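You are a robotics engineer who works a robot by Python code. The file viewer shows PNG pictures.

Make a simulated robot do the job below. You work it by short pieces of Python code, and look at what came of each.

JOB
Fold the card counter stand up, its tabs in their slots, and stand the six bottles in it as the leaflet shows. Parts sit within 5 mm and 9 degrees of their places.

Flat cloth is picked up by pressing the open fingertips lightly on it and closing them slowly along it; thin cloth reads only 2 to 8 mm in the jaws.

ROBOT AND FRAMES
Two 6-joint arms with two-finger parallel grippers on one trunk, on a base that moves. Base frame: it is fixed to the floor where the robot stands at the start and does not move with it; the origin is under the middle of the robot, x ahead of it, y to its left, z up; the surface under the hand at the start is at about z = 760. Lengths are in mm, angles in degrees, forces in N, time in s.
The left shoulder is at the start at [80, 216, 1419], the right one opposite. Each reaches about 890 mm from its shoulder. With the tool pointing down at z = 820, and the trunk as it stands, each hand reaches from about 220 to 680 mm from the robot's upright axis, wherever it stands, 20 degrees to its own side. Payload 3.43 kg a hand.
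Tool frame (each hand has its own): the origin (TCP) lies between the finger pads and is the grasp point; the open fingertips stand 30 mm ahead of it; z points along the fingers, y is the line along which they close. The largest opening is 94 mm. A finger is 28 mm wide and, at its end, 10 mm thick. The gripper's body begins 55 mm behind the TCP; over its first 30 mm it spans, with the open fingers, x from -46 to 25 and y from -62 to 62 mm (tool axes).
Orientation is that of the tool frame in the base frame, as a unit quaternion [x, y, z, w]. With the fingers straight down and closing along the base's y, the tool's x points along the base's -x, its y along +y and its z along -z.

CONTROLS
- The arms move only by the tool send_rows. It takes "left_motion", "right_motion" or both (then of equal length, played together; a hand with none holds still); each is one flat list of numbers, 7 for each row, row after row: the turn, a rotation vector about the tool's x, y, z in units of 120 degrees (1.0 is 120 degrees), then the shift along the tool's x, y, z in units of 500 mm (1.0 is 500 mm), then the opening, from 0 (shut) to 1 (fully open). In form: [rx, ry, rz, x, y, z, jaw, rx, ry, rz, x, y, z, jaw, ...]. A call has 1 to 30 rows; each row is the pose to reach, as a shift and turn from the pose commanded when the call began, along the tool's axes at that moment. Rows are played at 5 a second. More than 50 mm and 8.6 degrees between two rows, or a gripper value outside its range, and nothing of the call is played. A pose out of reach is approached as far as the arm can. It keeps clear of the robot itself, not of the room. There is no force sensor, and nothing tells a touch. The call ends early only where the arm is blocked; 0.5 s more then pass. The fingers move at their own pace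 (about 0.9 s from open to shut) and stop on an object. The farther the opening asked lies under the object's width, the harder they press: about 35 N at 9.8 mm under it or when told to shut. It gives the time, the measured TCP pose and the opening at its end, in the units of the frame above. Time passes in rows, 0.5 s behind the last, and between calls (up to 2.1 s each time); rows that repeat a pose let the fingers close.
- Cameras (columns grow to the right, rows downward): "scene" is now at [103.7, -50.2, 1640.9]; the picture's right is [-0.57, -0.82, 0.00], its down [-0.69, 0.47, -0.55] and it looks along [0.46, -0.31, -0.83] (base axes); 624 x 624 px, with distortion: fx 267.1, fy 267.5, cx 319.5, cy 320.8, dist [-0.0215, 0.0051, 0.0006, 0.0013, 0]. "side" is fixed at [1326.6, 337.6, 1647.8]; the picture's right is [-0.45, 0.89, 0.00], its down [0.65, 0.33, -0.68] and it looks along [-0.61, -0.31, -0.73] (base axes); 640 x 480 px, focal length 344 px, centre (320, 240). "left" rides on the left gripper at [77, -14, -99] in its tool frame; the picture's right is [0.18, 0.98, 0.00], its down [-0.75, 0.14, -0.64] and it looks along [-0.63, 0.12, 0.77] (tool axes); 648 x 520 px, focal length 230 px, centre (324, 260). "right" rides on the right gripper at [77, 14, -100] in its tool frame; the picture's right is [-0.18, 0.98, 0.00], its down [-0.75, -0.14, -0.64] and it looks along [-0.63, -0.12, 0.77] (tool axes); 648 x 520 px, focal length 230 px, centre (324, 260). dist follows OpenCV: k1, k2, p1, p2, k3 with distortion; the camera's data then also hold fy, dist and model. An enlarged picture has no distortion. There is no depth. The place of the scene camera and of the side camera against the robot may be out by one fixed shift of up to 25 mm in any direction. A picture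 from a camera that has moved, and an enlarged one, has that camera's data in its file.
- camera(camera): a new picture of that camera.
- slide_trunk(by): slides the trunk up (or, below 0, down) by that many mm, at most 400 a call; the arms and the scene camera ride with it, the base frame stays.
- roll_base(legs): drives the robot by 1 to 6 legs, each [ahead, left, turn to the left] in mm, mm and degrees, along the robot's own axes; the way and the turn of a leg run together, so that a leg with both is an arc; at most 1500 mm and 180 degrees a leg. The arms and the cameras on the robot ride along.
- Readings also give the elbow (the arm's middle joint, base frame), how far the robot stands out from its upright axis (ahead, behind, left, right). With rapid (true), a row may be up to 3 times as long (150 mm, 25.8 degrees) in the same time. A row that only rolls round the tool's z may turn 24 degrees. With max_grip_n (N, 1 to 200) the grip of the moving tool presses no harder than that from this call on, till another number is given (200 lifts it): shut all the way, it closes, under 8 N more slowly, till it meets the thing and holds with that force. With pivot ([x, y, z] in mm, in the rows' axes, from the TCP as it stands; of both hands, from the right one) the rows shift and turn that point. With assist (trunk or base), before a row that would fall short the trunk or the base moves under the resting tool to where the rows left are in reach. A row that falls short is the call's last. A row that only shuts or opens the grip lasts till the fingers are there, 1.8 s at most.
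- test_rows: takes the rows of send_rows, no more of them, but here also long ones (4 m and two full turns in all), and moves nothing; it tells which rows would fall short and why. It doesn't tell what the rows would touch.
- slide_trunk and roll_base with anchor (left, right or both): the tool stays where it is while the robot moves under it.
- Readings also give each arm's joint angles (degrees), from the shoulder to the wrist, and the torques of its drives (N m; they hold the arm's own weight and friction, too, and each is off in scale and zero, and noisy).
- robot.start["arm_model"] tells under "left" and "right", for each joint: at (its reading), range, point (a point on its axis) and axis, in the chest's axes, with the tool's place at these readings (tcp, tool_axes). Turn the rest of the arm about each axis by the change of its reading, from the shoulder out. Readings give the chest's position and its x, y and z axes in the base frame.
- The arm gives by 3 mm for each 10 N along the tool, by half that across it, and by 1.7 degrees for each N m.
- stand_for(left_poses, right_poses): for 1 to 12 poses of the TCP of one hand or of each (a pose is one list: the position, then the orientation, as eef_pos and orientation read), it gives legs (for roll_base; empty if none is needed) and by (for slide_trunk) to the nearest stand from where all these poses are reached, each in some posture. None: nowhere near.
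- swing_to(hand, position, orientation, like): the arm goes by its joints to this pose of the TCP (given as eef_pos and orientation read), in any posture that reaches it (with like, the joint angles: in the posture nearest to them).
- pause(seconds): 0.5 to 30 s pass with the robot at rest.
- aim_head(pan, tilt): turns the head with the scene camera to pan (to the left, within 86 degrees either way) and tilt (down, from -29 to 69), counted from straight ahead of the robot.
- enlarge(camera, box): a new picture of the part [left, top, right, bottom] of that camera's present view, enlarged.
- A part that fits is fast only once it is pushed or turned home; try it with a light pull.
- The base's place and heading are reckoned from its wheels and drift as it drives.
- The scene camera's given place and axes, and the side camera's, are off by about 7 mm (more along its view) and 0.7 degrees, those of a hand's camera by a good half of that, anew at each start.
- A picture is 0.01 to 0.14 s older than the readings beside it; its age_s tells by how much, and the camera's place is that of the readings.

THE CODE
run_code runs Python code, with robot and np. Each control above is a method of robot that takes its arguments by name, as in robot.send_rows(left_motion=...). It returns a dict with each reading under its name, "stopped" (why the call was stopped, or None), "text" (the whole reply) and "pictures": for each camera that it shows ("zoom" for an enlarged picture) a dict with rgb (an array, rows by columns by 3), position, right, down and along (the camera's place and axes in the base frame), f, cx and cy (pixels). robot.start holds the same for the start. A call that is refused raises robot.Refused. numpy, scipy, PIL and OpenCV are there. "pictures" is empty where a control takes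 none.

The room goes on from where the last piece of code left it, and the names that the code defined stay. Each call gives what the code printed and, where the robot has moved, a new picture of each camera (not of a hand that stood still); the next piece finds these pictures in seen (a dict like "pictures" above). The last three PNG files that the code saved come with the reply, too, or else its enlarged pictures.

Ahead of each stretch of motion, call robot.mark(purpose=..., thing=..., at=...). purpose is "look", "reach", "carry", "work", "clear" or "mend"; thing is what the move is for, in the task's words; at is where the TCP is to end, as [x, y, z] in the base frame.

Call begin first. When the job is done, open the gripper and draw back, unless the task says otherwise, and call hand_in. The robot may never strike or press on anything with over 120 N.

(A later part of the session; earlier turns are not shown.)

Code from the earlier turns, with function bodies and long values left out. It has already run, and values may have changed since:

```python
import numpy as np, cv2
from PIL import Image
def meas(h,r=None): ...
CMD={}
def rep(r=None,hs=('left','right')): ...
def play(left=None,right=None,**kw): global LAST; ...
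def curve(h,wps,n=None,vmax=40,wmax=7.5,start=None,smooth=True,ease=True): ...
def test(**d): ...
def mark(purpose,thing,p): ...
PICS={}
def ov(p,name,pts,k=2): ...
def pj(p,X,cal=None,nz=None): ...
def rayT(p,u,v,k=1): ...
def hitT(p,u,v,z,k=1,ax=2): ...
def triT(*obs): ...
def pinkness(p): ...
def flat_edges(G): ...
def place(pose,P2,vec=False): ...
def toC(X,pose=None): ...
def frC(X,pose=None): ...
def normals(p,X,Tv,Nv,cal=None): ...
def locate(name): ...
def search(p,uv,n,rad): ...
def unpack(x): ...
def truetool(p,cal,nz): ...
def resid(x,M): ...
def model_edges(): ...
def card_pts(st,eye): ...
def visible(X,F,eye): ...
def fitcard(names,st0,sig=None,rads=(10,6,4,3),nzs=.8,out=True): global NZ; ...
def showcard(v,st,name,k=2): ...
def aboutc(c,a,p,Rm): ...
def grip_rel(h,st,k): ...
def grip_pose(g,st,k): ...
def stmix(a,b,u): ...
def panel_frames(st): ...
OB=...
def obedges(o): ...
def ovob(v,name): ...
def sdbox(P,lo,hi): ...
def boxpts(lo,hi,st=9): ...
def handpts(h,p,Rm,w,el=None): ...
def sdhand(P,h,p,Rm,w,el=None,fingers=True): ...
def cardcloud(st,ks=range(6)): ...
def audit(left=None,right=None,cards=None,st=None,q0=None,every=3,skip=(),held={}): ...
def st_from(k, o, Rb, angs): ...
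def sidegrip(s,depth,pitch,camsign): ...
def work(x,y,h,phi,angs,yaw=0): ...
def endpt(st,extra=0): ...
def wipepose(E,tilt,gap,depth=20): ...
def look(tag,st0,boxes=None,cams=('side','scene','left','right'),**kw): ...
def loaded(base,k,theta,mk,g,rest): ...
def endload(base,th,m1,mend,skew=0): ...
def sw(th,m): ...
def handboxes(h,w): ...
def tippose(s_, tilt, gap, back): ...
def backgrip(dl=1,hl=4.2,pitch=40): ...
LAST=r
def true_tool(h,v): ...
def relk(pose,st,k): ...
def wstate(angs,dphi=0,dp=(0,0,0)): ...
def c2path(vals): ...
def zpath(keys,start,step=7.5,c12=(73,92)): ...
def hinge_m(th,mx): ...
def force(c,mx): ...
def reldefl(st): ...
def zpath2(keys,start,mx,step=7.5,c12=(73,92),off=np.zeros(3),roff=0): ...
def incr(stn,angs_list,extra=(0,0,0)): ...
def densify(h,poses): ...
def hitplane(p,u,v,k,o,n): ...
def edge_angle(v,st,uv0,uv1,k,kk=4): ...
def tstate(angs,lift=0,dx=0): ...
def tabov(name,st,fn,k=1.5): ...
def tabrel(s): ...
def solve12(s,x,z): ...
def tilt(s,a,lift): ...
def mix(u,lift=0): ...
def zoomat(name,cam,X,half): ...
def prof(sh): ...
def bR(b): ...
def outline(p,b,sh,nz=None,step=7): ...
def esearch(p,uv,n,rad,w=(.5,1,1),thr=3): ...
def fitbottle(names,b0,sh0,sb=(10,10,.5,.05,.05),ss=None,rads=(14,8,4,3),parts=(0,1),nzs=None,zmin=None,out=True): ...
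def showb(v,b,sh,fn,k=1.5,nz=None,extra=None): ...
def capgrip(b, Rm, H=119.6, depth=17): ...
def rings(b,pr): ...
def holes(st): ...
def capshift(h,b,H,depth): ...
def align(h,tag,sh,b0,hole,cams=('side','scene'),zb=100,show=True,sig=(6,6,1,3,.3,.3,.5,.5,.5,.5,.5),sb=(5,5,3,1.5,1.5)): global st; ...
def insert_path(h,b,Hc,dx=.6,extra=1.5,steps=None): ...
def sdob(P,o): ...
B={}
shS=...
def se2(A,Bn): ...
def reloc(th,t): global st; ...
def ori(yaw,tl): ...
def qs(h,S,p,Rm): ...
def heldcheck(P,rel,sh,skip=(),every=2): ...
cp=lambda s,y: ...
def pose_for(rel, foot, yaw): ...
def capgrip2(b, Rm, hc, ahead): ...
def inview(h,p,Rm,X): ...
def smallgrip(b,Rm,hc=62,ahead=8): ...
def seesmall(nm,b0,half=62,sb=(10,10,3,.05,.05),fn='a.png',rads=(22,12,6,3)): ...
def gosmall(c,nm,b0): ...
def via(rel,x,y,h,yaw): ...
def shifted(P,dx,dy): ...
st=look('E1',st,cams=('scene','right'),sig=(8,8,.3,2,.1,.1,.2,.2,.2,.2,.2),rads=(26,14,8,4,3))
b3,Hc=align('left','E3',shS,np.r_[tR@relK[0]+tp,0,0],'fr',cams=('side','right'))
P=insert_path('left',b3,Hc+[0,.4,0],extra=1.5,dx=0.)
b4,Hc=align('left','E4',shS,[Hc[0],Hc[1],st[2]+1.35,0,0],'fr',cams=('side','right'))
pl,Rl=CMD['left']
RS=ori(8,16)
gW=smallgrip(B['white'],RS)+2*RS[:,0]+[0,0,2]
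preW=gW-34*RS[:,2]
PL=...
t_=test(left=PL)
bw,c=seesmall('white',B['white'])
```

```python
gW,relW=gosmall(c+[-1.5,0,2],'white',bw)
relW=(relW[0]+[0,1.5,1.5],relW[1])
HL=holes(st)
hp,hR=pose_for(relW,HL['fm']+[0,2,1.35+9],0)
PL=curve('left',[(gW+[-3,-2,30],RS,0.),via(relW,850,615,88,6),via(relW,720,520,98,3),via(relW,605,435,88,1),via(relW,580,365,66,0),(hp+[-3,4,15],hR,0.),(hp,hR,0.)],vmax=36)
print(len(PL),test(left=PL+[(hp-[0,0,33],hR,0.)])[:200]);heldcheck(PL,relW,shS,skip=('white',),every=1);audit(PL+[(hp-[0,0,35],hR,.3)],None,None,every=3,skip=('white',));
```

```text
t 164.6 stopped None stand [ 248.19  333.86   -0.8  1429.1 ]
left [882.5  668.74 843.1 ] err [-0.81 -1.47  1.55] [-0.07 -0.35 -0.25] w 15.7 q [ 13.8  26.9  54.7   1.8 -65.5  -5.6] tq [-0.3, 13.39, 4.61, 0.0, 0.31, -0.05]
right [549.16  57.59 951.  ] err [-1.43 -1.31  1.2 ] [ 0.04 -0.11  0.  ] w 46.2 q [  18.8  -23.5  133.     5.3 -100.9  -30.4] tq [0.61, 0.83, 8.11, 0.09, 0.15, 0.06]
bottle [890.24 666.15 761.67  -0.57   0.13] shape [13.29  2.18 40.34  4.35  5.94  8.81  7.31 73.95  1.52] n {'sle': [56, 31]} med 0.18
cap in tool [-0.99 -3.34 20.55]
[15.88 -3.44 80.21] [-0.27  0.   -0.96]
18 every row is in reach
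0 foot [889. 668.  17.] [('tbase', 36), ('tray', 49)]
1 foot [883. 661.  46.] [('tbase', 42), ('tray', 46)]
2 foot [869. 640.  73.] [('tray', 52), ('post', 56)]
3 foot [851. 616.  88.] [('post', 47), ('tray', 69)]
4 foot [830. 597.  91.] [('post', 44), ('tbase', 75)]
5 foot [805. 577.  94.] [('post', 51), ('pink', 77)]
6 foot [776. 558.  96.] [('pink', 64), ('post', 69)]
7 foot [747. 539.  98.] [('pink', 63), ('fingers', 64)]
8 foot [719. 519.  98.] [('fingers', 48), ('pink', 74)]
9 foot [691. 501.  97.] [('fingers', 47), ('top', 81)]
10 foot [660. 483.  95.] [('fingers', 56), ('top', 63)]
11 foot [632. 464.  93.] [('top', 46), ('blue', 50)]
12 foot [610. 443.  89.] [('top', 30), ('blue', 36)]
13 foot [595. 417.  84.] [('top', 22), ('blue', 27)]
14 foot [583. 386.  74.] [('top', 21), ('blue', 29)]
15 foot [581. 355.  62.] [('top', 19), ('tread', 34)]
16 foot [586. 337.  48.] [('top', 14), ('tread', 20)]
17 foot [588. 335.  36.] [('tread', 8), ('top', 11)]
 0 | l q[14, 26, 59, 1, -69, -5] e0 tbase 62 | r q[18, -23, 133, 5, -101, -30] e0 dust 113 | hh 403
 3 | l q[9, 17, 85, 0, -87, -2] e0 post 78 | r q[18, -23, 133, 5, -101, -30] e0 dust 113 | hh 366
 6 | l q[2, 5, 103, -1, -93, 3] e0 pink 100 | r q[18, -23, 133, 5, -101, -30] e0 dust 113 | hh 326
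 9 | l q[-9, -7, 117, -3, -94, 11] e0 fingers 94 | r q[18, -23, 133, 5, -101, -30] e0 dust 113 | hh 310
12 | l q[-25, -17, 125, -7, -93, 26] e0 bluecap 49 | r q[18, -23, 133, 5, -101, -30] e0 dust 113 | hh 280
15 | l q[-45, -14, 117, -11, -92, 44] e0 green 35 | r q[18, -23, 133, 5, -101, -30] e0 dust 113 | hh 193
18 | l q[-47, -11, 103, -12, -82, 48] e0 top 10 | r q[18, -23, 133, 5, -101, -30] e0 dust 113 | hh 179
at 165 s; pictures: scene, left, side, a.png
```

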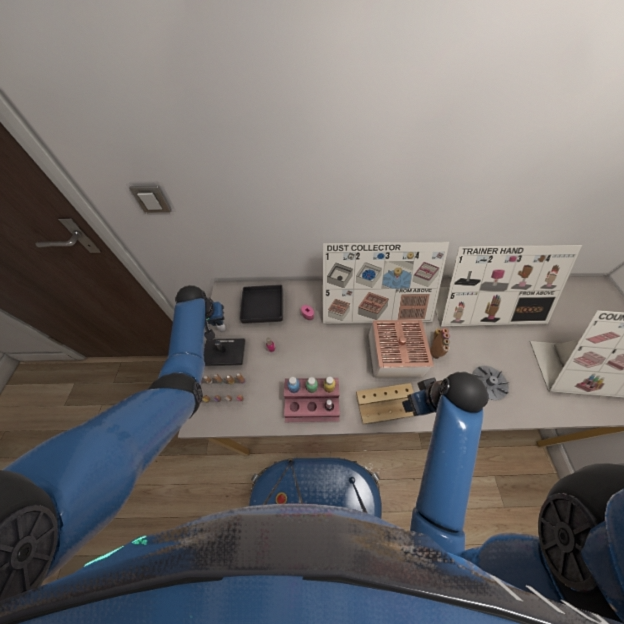

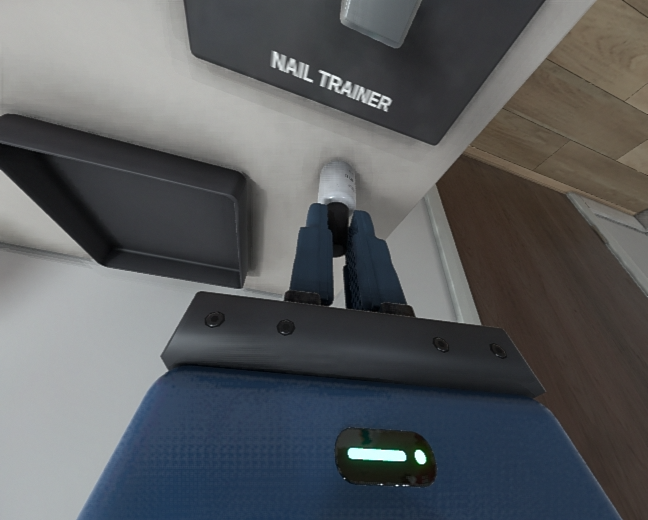

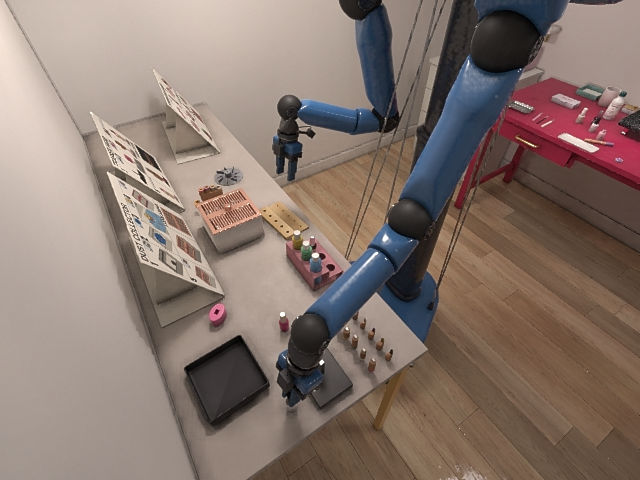

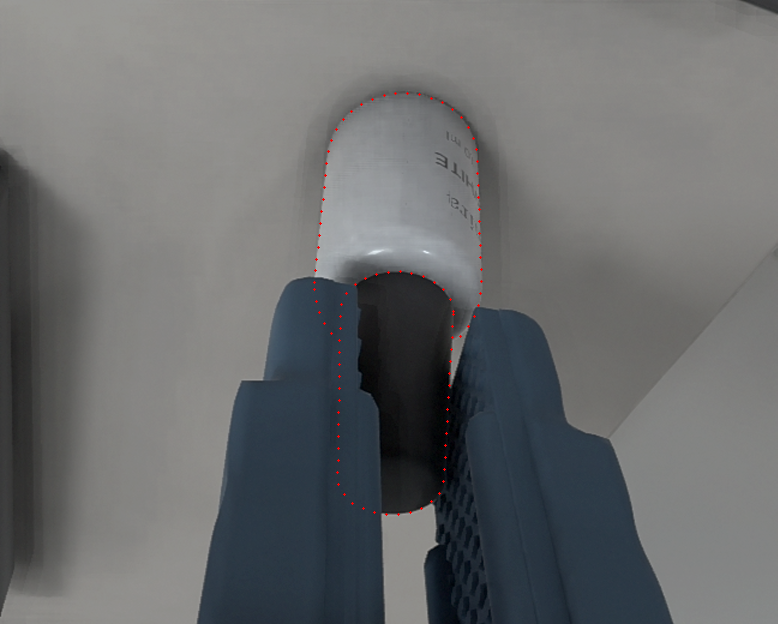

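```python
mark('carry','white bottle',hp-[0,0,34])
play(left=PL);rep()
tp,tR=meas('left')
b3,Hc=align('left','F1',shS,np.r_[tR@relW[0]+tp,0,0],'fm',cams=('side','right'))
```

```text
t 168.7 stopped None stand [ 247.82  334.11   -0.8  1429.1 ]
left [583.15 334.45 879.2 ] err [ 1.87 -2.4  -0.92] [-0.01  0.09  0.19] w 15.7 q [-46.8 -10.4 108.9 -11.7 -87.8  47.4] tq [0.31, 3.58, 6.03, -0.28, 0.2, -0.08]
right [548.92  57.8  951.2 ] err [-1.67 -1.1   1.4 ] [ 0.04 -0.11  0.  ] w 46.2 q [  18.8  -23.5  133.     5.3 -100.9  -30.4] tq [0.34, 0.7, 7.76, 0.15, 0.23, 0.06]
card [548.27 333.43 761.05  -0.52  -0.1   -0.03] angles [ 92.81  87.3   94.06 -93.69  93.36] 
 n {'siF1': [34, 22, 31, 5, 15, 1], 'riF1': [49, 11, 28, 7, 36, 7], 'leF1': [24, 0, 31, 14, 35, 6]} med 0.084 nz {'left': array([ 1.3 ,  2.9 , -1.39]), 'right': array([-0.34, -0.02, -0.44]), 'side': array([-0.01, -0.03,  0.11])}
bottle [590.77 333.72 794.44   0.69   0.25] shape [13.29  2.18 40.34  4.35  5.94  8.81  7.31 73.95  1.52] n {'siF1b': [35, 29], 'riF1b': [75, 19], 'leF1b': [62, 26]} med 0.56
axis at hole - hole [2.4  0.61] bottom above rim 6.312742880074461 bottom above base 32.0352038972434
at 169 s; pictures: scene, left, side, a.png, b.png, c.png
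```

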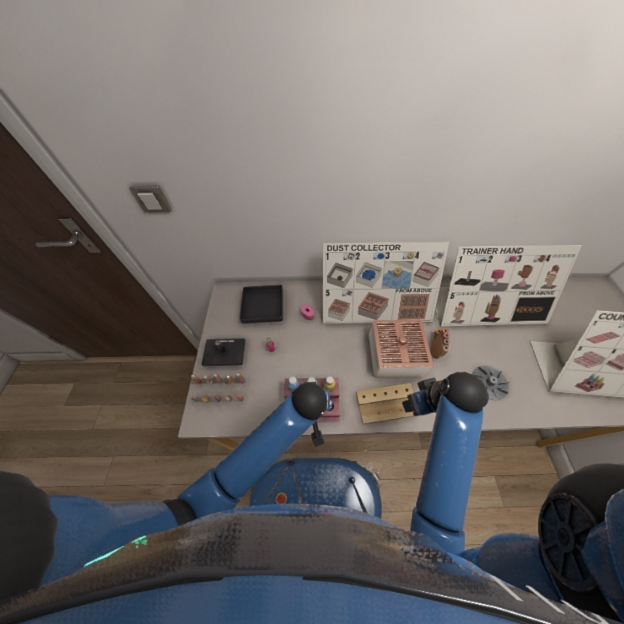

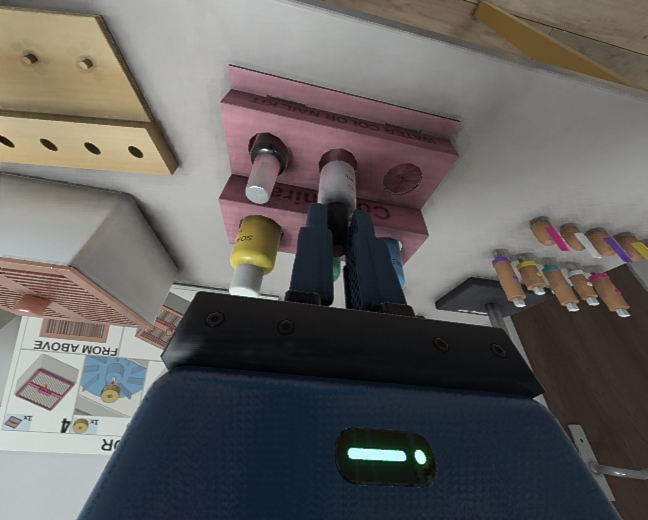

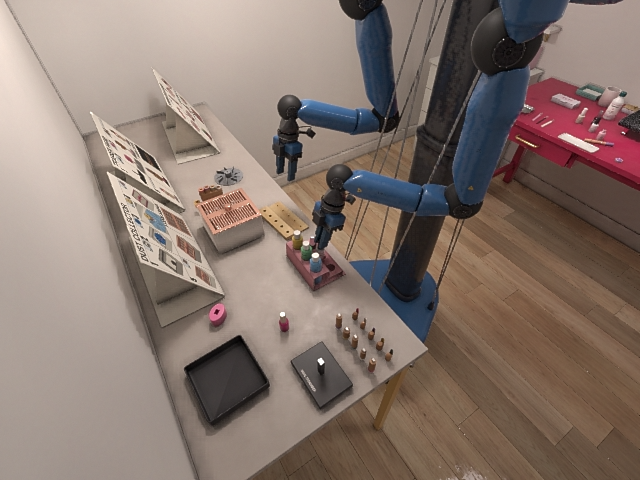

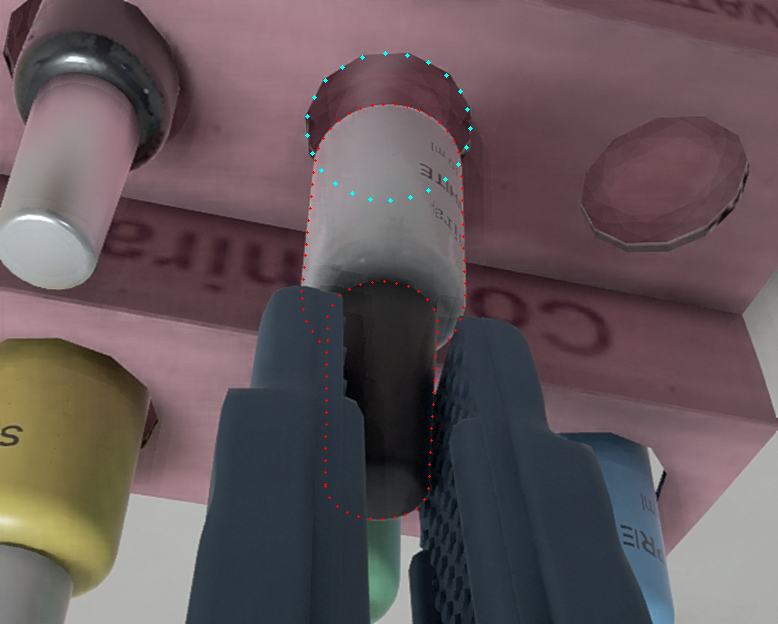

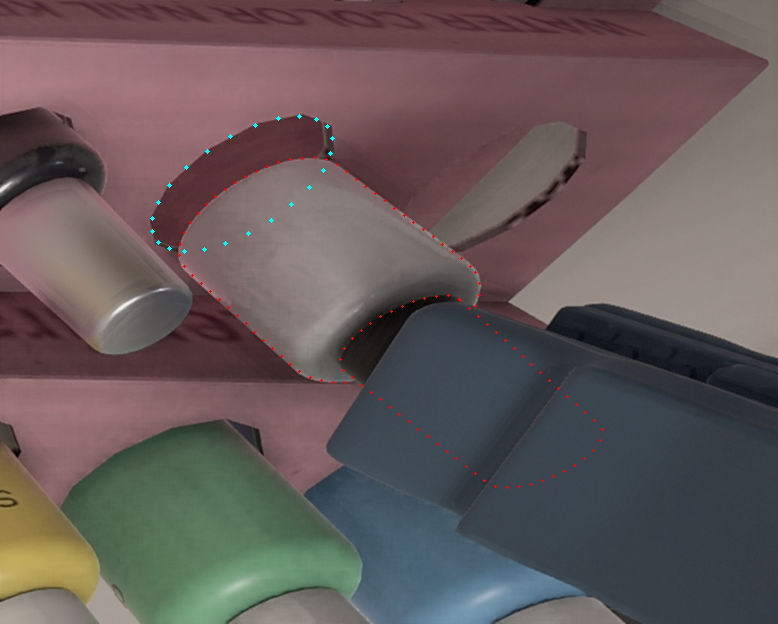

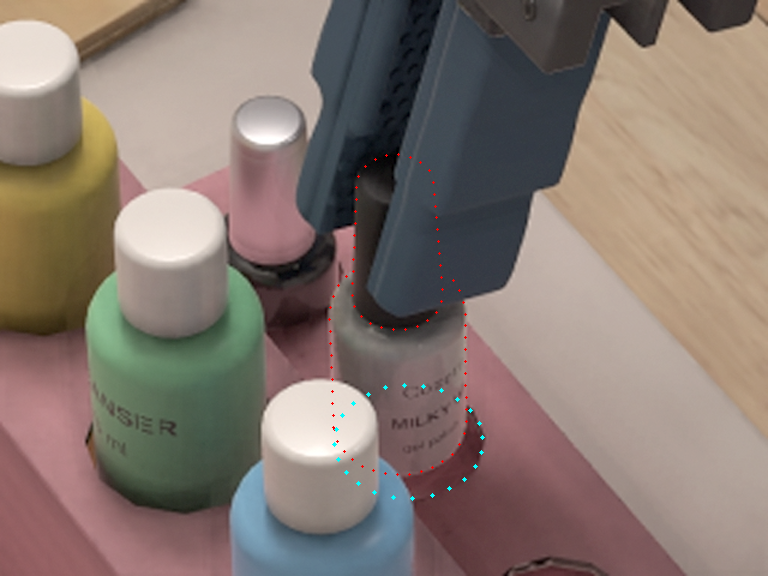

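```python
P=insert_path('left',b3,Hc,extra=1.8,dx=0.)
play(left=P);rep()
b4,Hc=align('left','F2',shS,[Hc[0],Hc[1],st[2]+1.35,0,0],'fm',cams=('side','right'))
OB['white']=('c',*b4[:2],13.4,43);OB['whitecap']=('c',*b4[:2],8.5,77)
pl,Rl=CMD['left'];RS=ori(-2,16)
gP=smallgrip(B['pink'],RS)+2*RS[:,0]+[0,3,1];preP=gP-34*RS[:,2]
PL=[(pl+[-2,0,10],Rl,.33),(pl+[-5,0,32],Rl,.33)]
PL+=curve('left',[(pl+[2,45,78],ori(0,16),.35),(np.array([665,445,938.]),ori(-1,16),.38),(preP+[-12,-3,26],RS,.38),(preP,RS,.38)],start=PL[-1],vmax=34)
t_=test(left=PL);print(len(PL),t_[:200]);audit(PL+[(gP,RS,.33)],None,None,every=1,skip=('pink',));
```

```text
t 170.3 stopped None stand [ 248.02  333.76   -0.8  1429.1 ]
left [578.03 333.29 845.2 ] err [ 0.27 -2.55 -0.99] [ 0.29 -0.16 -0.13] w 15.7 q [-48.3 -10.9 103.3 -13.  -81.9  49.7] tq [0.14, 3.23, 4.99, -0.26, 0.14, -0.08]
right [549.07  57.54 951.1 ] err [-1.52 -1.36  1.3 ] [ 0.04 -0.11  0.  ] w 46.2 q [  18.8  -23.5  133.     5.3 -100.9  -30.4] tq [0.15, 1.37, 7.5, 0.07, 0.13, 0.0]
card [548.3  333.45 761.11  -0.51  -0.12  -0.01] angles [ 92.86  87.24  94.09 -93.69  93.37] 
 n {'siF2': [27, 22, 30, 3, 15, 2], 'riF2': [47, 11, 30, 7, 37, 7], 'leF2': [24, 0, 35, 13, 42, 5]} med 0.089 nz {'left': array([ 0.83,  2.56, -1.38]), 'right': array([-0.44,  0.1 , -0.42]), 'side': array([-0.01, -0.05,  0.1 ])}
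bottle [585.45 331.75 761.13   2.41   3.46] shape [13.29  2.18 40.34  4.35  5.94  8.81  7.31 73.95  1.52] n {'siF2b': [10, 20], 'riF2b': [25, 20], 'leF2b': [21, 29]} med 1.1
axis at hole - hole [-1.75  0.21] bottom above rim -27.029286394447332 bottom above base -1.332941321583553
14 every row is in reach
 0 | l q[-48, -11, 106, -13, -84, 49] e0 whitecap 3 | r q[18, -23, 133, 5, -101, -30] e0 dust 113 | hh 178 !!
 1 | l q[-48, -12, 110, -13, -87, 49] e0 whitecap 12 | r q[18, -23, 133, 5, -101, -30] e0 dust 113 | hh 174
 2 | l q[-47, -13, 114, -12, -90, 46] e0 whitecap 24 | r q[18, -23, 133, 5, -101, -30] e0 dust 113 | hh 185
 3 | l q[-43, -15, 119, -11, -93, 42] e0 greencap 34 | r q[18, -23, 133, 5, -101, -30] e0 dust 113 | hh 204
 4 | l q[-38, -16, 122, -10, -94, 37] e0 bluecap 34 | r q[18, -23, 133, 5, -101, -30] e0 dust 113 | hh 225
 5 | l q[-32, -15, 122, -8, -94, 31] e0 bluecap 26 | r q[18, -23, 133, 5, -101, -30] e0 dust 113 | hh 247
 6 | l q[-25, -12, 121, -7, -94, 24] e0 bluecap 24 | r q[18, -23, 133, 5, -101, -30] e0 dust 113 | hh 267
 7 | l q[-20, -9, 118, -5, -94, 19] e0 bluecap 32 | r q[18, -23, 133, 5, -101, -30] e0 dust 113 | hh 287
 8 | l q[-16, -5, 114, -4, -94, 15] e0 bluecap 52 | r q[18, -23, 133, 5, -101, -30] e0 dust 113 | hh 304
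 9 | l q[-13, -1, 109, -3, -92, 12] e0 bluecap 78 | r q[18, -23, 133, 5, -101, -30] e0 dust 113 | hh 312
10 | l q[-11, 3, 102, -3, -89, 10] e0 fingers 99 | r q[18, -23, 133, 5, -101, -30] e0 dust 113 | hh 314
11 | l q[-9, 6, 96, -2, -86, 8] e0 bluecap 100 | r q[18, -23, 133, 5, -101, -30] e0 dust 113 | hh 318
12 | l q[-9, 7, 91, -2, -83, 8] e0 bluecap 89 | r q[18, -23, 133, 5, -101, -30] e0 dust 113 | hh 320
13 | l q[-9, 8, 88, -2, -81, 7] e0 bluecap 83 | r q[18, -23, 133, 5, -101, -30] e0 dust 113 | hh 321
14 | l q[-8, 10, 80, -2, -74, 7] e0 table 51 | r q[18, -23, 133, 5, -101, -30] e0 dust 113 | hh 322
at 170 s; pictures: scene, left, side, a.png, b.png, c.png
```

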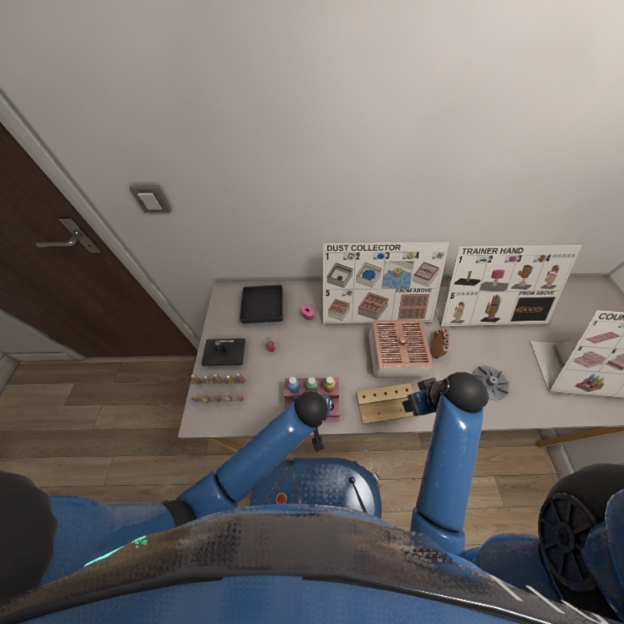

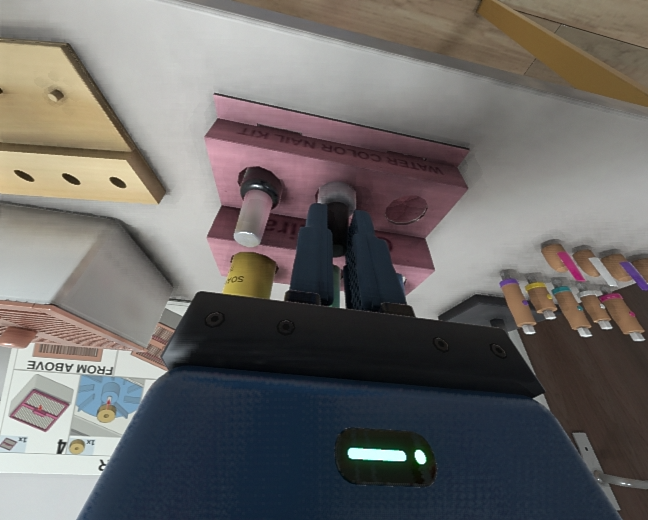

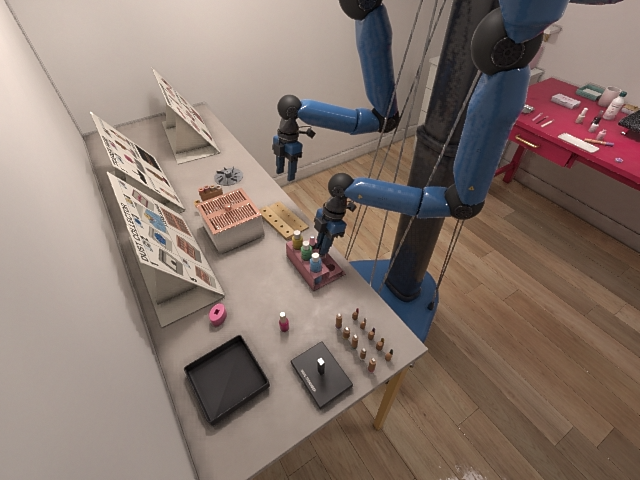

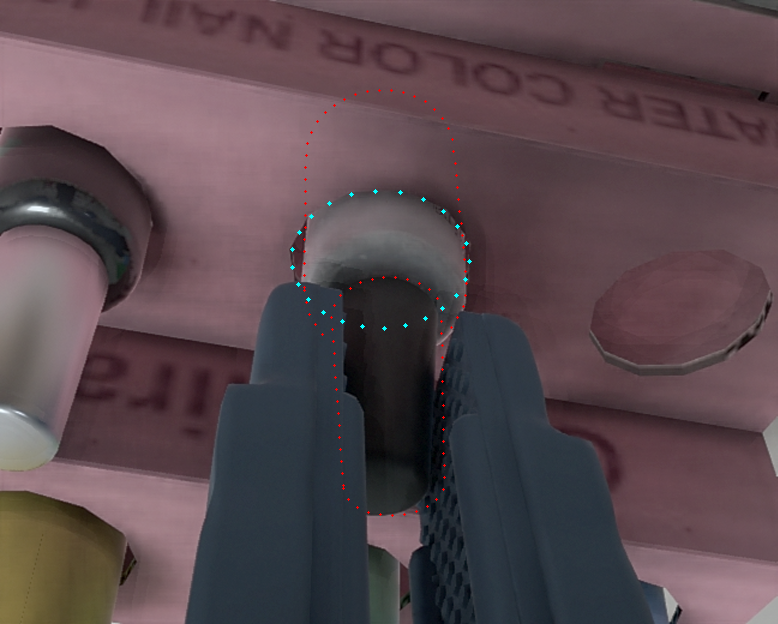

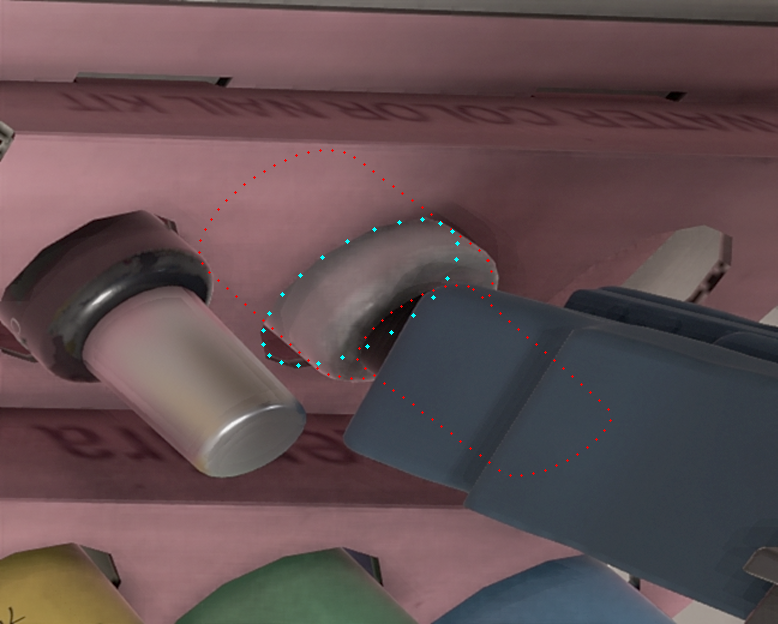

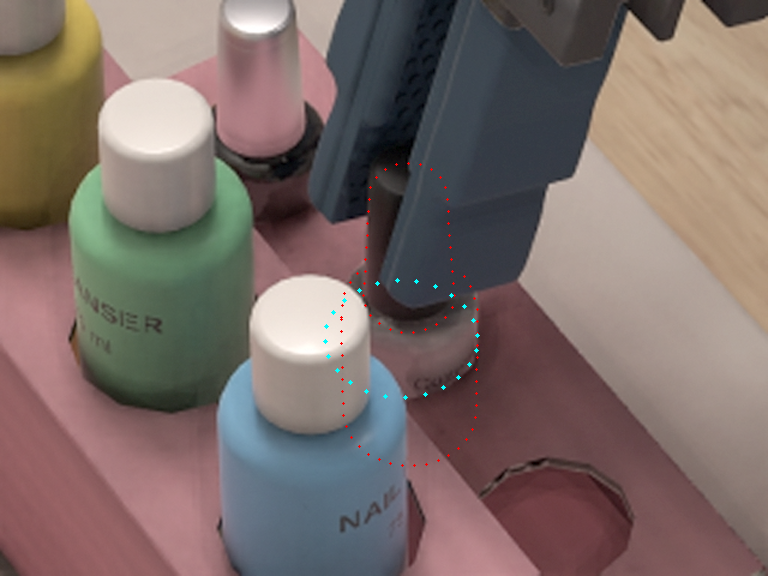

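```python
assert t_.startswith('every')
mark('clear','white bottle',pl+[-5,0,32])
play(left=[(pl,Rl,.33)]);print(LAST['left_gripper_width'])
mark('reach','pink bottle',gP)
play(left=PL);rep()
bp,c=seesmall('pink',B['pink'])
zoomat('chk','scene',[610,333,810],36);Image.fromarray(PICS['chk']['rgb']).save('b.png')
```

```text
31.5
t 174.3 stopped None stand [ 248.06  333.9    -0.8  1429.1 ]
left [784.87 477.07 877.  ] err [-3.36 -3.3  -0.09] [ 0.25 -0.09  0.06] w 35.4 q [ -9.    7.2  89.5  -2.5 -80.8   8.1] tq [-0.33, 8.04, 5.51, -0.23, 0.22, 0.01]
right [549.11  57.67 951.1 ] err [-1.48 -1.22  1.3 ] [ 0.04 -0.11  0.  ] w 46.2 q [  18.8  -23.5  133.     5.3 -100.9  -30.4] tq [0.35, 0.82, 7.38, 0.06, 0.19, 0.04]
bottle [803.72 474.54 761.55  -0.03  -0.21] shape [13.29  2.18 40.34  4.35  5.94  8.81  7.31 73.95  1.52] n {'sle': [69, 71]} med 0.37
cap in tool [-3.35 -2.34 56.58]
at 174 s; pictures: scene, left, side, a.png, b.png
```

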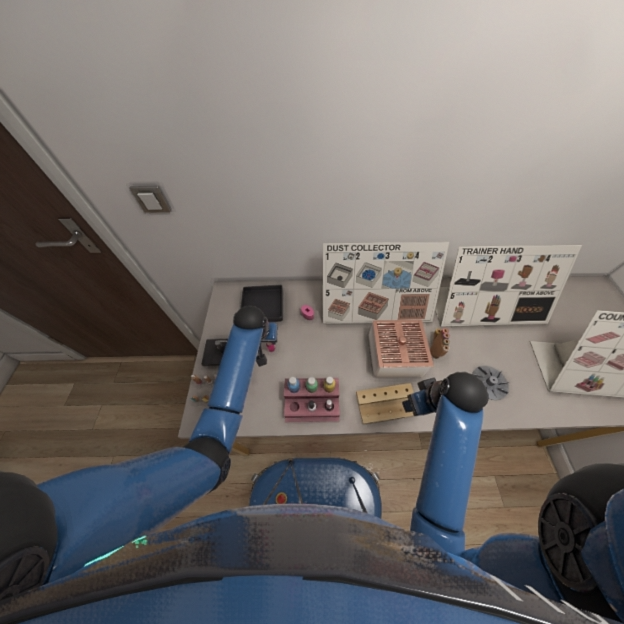

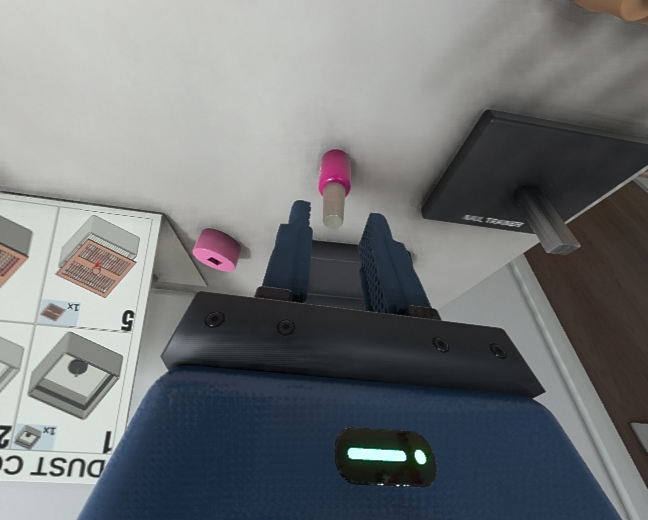

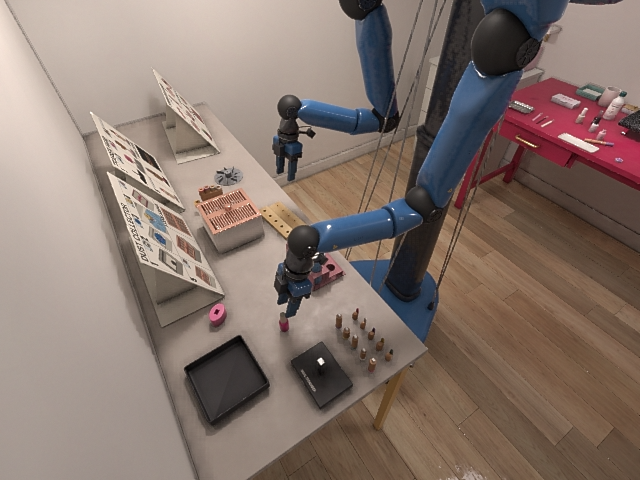

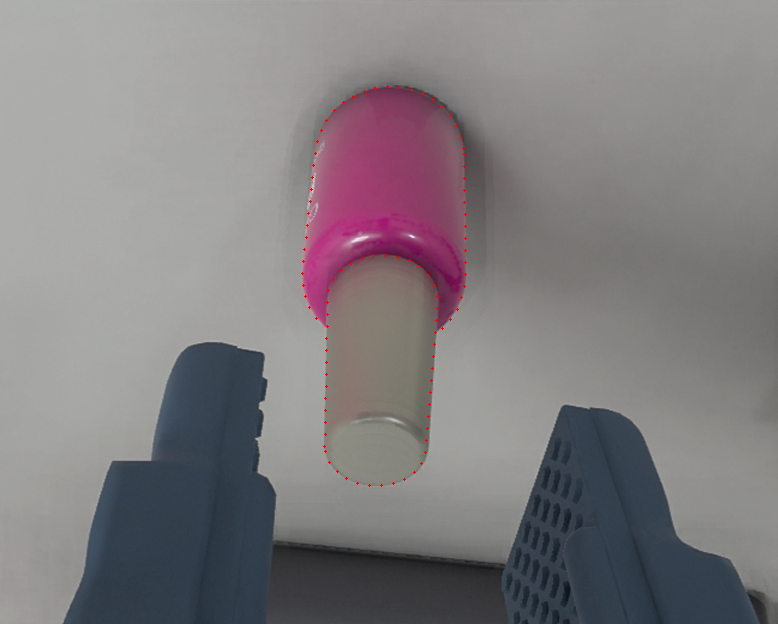

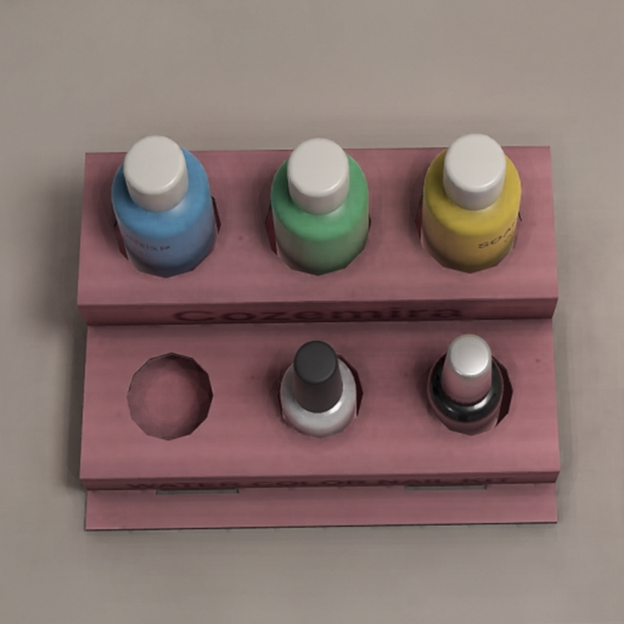

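```python
gP,relP=gosmall(c+[0,0,1],'pink',bp)
relP=(relP[0]+[0,1.5,1.5],relP[1])
HL=holes(st)
hp,hR=pose_for(relP,HL['fl']+[-2,1.3,1.35+9],0)
PL=curve('left',[(gP+[-6,0,26],RS,0.),via(relP,730,475,52,-1),via(relP,625,462,60,0),via(relP,584,425,58,0),(hp+[-2,5,14],hR,0.),(hp,hR,0.)],vmax=32)
print(len(PL),test(left=PL+[(hp-[0,0,33],hR,0.)])[:200]);heldcheck(PL,relP,shS,skip=('pink',),every=1);audit(PL+[(hp-[0,0,35],hR,.3)],None,None,every=2,skip=('pink',));
```

```text
t 177.2 stopped None stand [ 248.11  333.81   -0.8  1429.1 ]
left [796.95 477.45 843.  ] err [-1.45 -3.22  0.02] [ 0.25 -0.09  0.06] w 15.7 q [ -8.6   9.6  80.5  -2.4 -74.2   8. ] tq [-0.83, 9.58, 5.23, -0.1, 0.19, -0.1]
right [549.16  57.59 951.1 ] err [-1.43 -1.31  1.3 ] [ 0.04 -0.11  0.  ] w 46.2 q [  18.8  -23.5  133.     5.3 -100.9  -30.4] tq [-0.17, 1.25, 7.54, 0.13, 0.11, 0.07]
bottle [803.34 475.39 762.71  -0.21   1.14] shape [13.29  2.18 40.34  4.35  5.94  8.81  7.31 73.95  1.52] n {'sle': [62, 46]} med 0.28
cap in tool [-0.87 -0.7  19.29]
[16.04 -2.2  78.92] [-0.27  0.02 -0.96]
12 every row is in reach
0 foot [802. 480.  18.] [('tbase', 77), ('tray', 94)]
1 foot [788. 480.  36.] [('tbase', 80), ('fingers', 103)]
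2 foot [759. 477.  46.] [('fingers', 80), ('tbase', 85)]
3 foot [727. 475.  52.] [('fingers', 61), ('top', 67)]
4 foot [698. 472.  56.] [('top', 48), ('fingers', 51)]
5 foot [668. 469.  58.] [('top', 40), ('fingers', 53)]
6 foot [639. 465.  60.] [('top', 36), ('blue', 50)]
7 foot [613. 457.  60.] [('top', 28), ('tread', 42)]
8 foot [588. 436.  59.] [('top', 19), ('tread', 31)]
9 foot [584. 408.  56.] [('top', 15), ('tread', 27)]
10 foot [585. 391.  47.] [('top', 14), ('tread', 19)]
11 foot [587. 388.  36.] [('tread', 8), ('top', 13)]
 0 | l q[-8, 9, 84, -2, -77, 7] e0 table 67 | r q[18, -23, 133, 5, -101, -30] e0 dust 113 | hh 322
 2 | l q[-11, 3, 97, -4, -84, 10] e0 bluecap 86 | r q[18, -23, 133, 5, -101, -30] e0 dust 113 | hh 314
 4 | l q[-14, -6, 108, -5, -87, 14] e0 top 63 | r q[18, -23, 133, 5, -101, -30] e0 dust 113 | hh 312
 6 | l q[-19, -15, 117, -7, -88, 19] e0 blue 53 | r q[18, -23, 133, 5, -101, -30] e0 dust 113 | hh 300
 8 | l q[-30, -20, 121, -9, -88, 30] e0 blue 41 | r q[18, -23, 133, 5, -101, -30] e0 dust 113 | hh 264
10 | l q[-40, -16, 116, -11, -88, 39] e0 blue 25 | r q[18, -23, 133, 5, -101, -30] e0 dust 113 | hh 224
12 | l q[-40, -16, 107, -11, -80, 41] e0 top 11 | r q[18, -23, 133, 5, -101, -30] e0 dust 113 | hh 225
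at 177 s; pictures: scene, left, side, a.png
```

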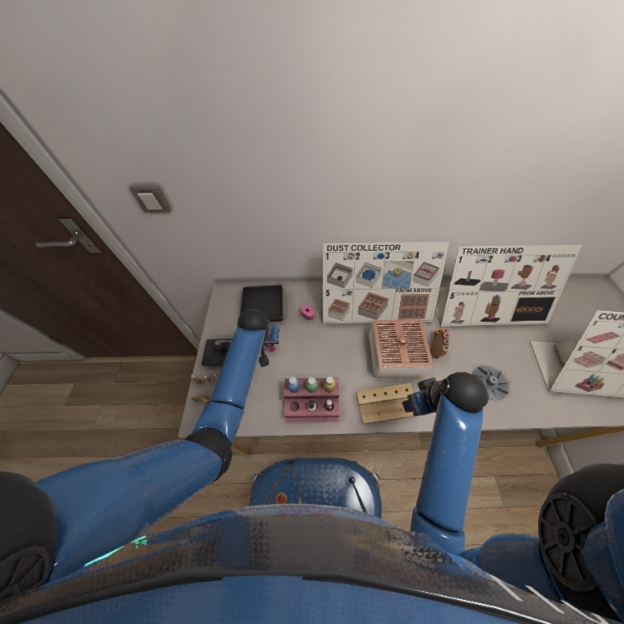

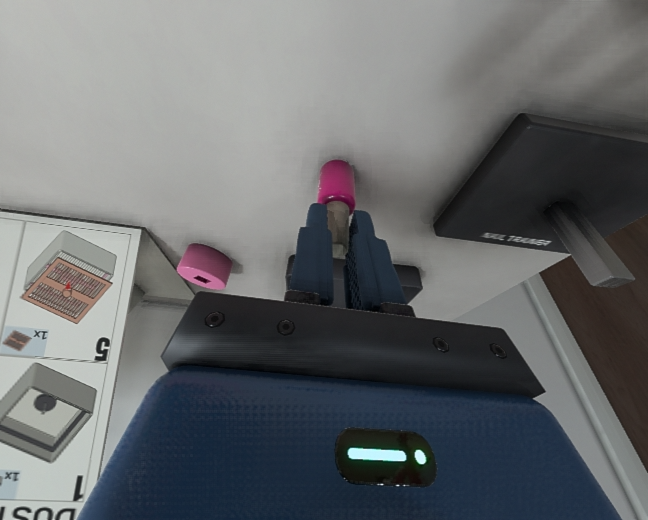

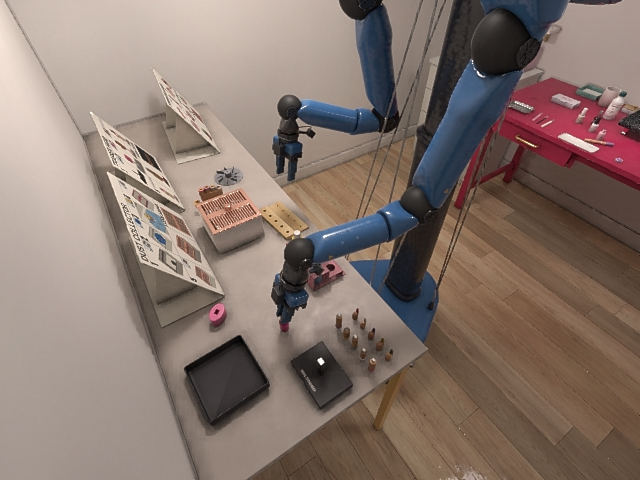

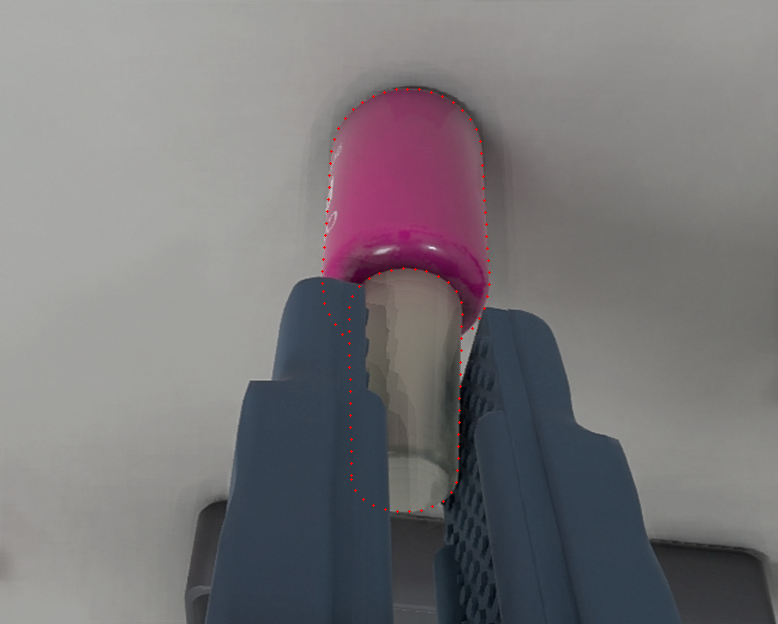

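```python
mark('carry','pink bottle',hp-[0,0,34])
play(left=PL);rep()
tp,tR=meas('left')
b3,Hc=align('left','G1',shS,np.r_[tR@relP[0]+tp,0,0],'fl',cams=('side','right'))
```

```text
t 180.0 stopped None stand [ 247.83  333.88   -0.8  1429.1 ]
left [578.24 383.55 880.5 ] err [-2.01 -3.36  1.61] [-0.1  -0.03 -0.37] w 15.7 q [-40.8 -16.  114.  -11.5 -86.9  40.7] tq [-0.12, 1.46, 5.61, -0.26, 0.16, -0.1]
right [548.97  57.71 951.2 ] err [-1.62 -1.19  1.4 ] [ 0.04 -0.11  0.  ] w 46.2 q [  18.8  -23.5  133.     5.3 -100.9  -30.4] tq [0.63, 0.92, 7.58, 0.11, 0.11, -0.04]
card [548.29 333.53 761.21  -0.52  -0.13  -0.02] angles [ 92.84  87.25  94.09 -93.65  93.35] 
 n {'siG1': [33, 22, 31, 4, 22, 1], 'riG1': [50, 11, 37, 8, 37, 9], 'leG1': [28, 0, 21, 10, 44, 9]} med 0.102 nz {'left': array([ 0.75,  3.06, -0.92]), 'right': array([-0.4 , -0.02, -0.41]), 'side': array([-0.01, -0.02,  0.1 ])}
bottle [586.57 383.63 797.93   0.67  -0.33] shape [13.29  2.18 40.34  4.35  5.94  8.81  7.31 73.95  1.52] n {'siG1b': [55, 33], 'riG1b': [84, 27], 'leG1b': [60, 42]} med 0.61
axis at hole - hole [-2.35 -3.28] bottom above rim 9.689315197960036 bottom above base 35.36704004725336
at 180 s; pictures: scene, left, side, a.png, b.png, c.png
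```

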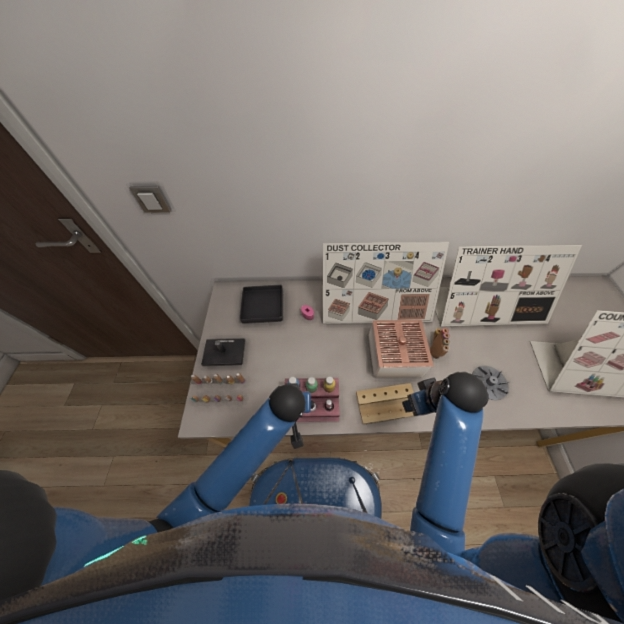

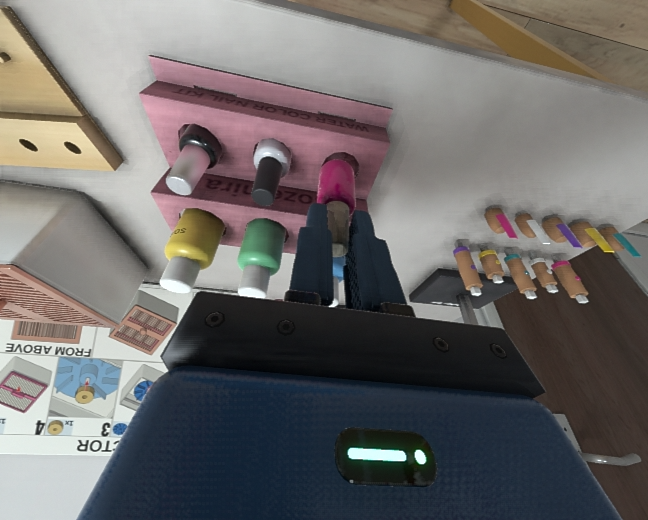

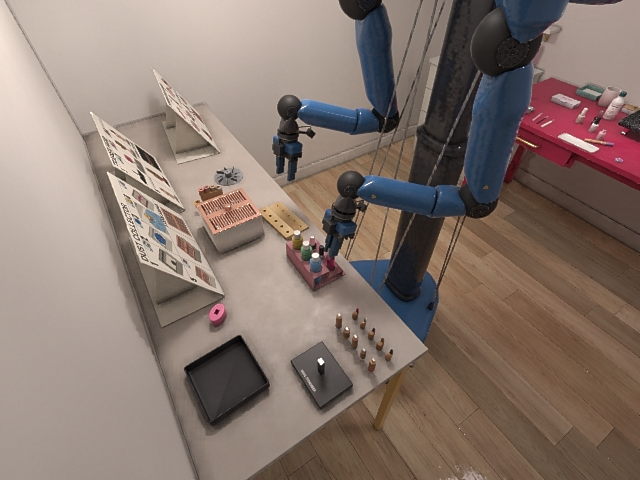

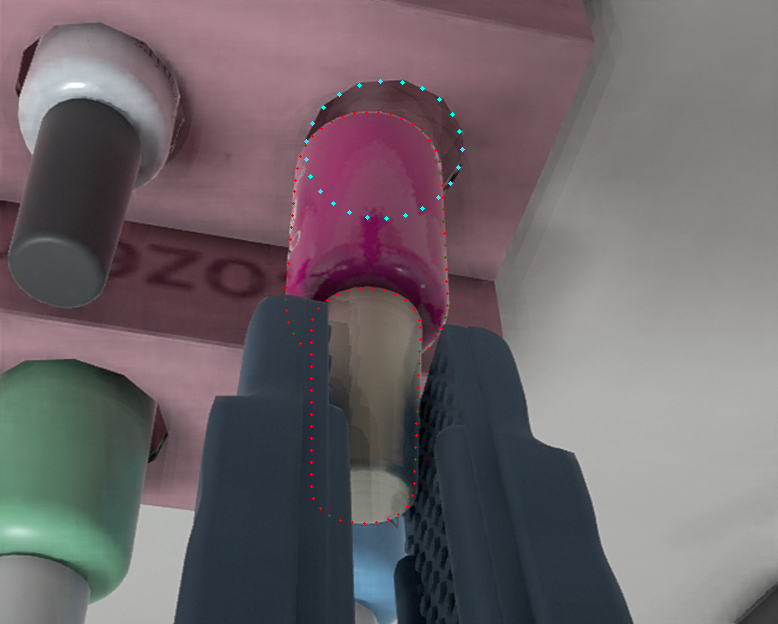

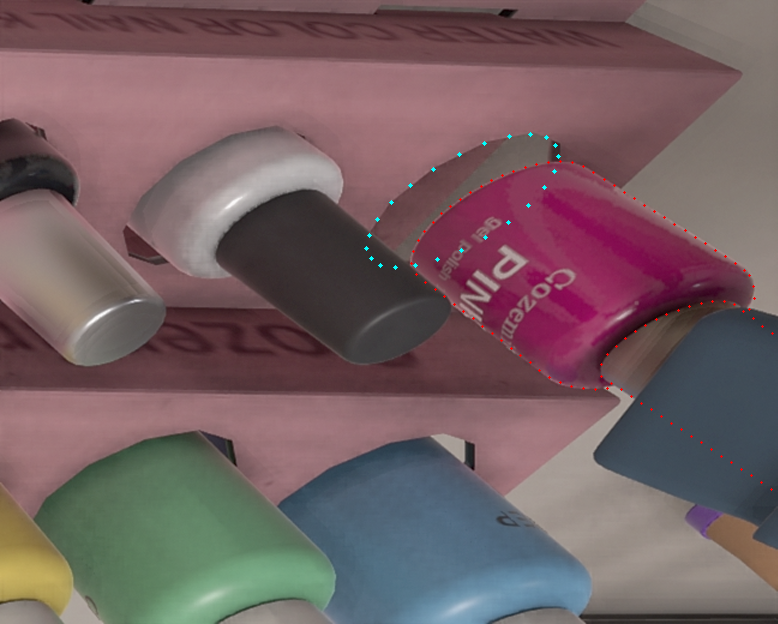

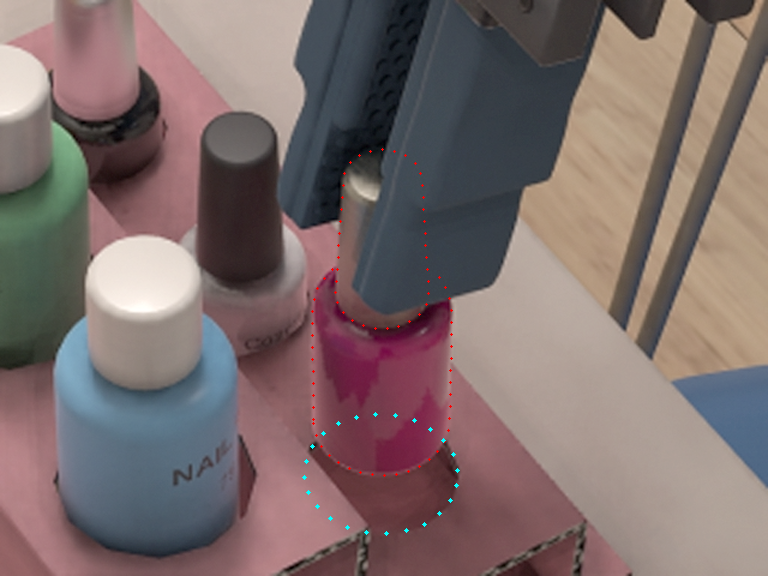

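```python
P=insert_path('left',b3,Hc+[0,-.3,0],extra=1.0,dx=-.6)
play(left=P);rep()
b4,Hc=align('left','G2',shS,[Hc[0],Hc[1],st[2]+1.35,0,0],'fl',cams=('side','right'))
```

```text
t 181.6 stopped None stand [ 246.93  334.63   -0.8  1428.9 ]
left [581.38 386.91 845.9 ] err [ 0.47 -3.53  3.49] [ 0.15 -0.22  0.17] w 15.7 q [-40.1 -16.2 107.7 -12.1 -79.8  42.1] tq [-0.36, 0.2, 3.2, -0.06, -0.06, -0.2]
right [548.85  57.52 951.2 ] err [-1.74 -1.38  1.4 ] [ 0.04 -0.11  0.  ] w 46.2 q [  18.8  -23.5  133.     5.3 -100.8  -30.4] tq [0.11, 0.7, 7.33, 0.11, 0.19, -0.05]
card [548.38 333.54 761.21  -0.51  -0.07  -0.  ] angles [ 92.88  87.23  94.17 -93.74  93.26] 
 n {'siG2': [28, 22, 31, 4, 18, 1], 'riG2': [46, 11, 38, 7, 35, 9], 'leG2': [23, 0, 20, 5, 27, 5]} med 0.103 nz {'left': array([ 1.65,  2.49, -0.53]), 'right': array([-0.28,  0.06, -0.31]), 'side': array([-0.01, -0.04,  0.1 ])}
bottle [589.27 386.55 762.16   0.91   0.76] shape [13.29  2.18 40.34  4.35  5.94  8.81  7.31 73.95  1.52] n {'siG2b': [17, 33], 'riG2b': [18, 21], 'leG2b': [26, 43]} med 0.53
axis at hole - hole [ 0.81 -0.1 ] bottom above rim -26.11509346593798 bottom above base -0.39667749884413306
at 182 s; pictures: scene, left, side, a.png, b.png, c.png
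```

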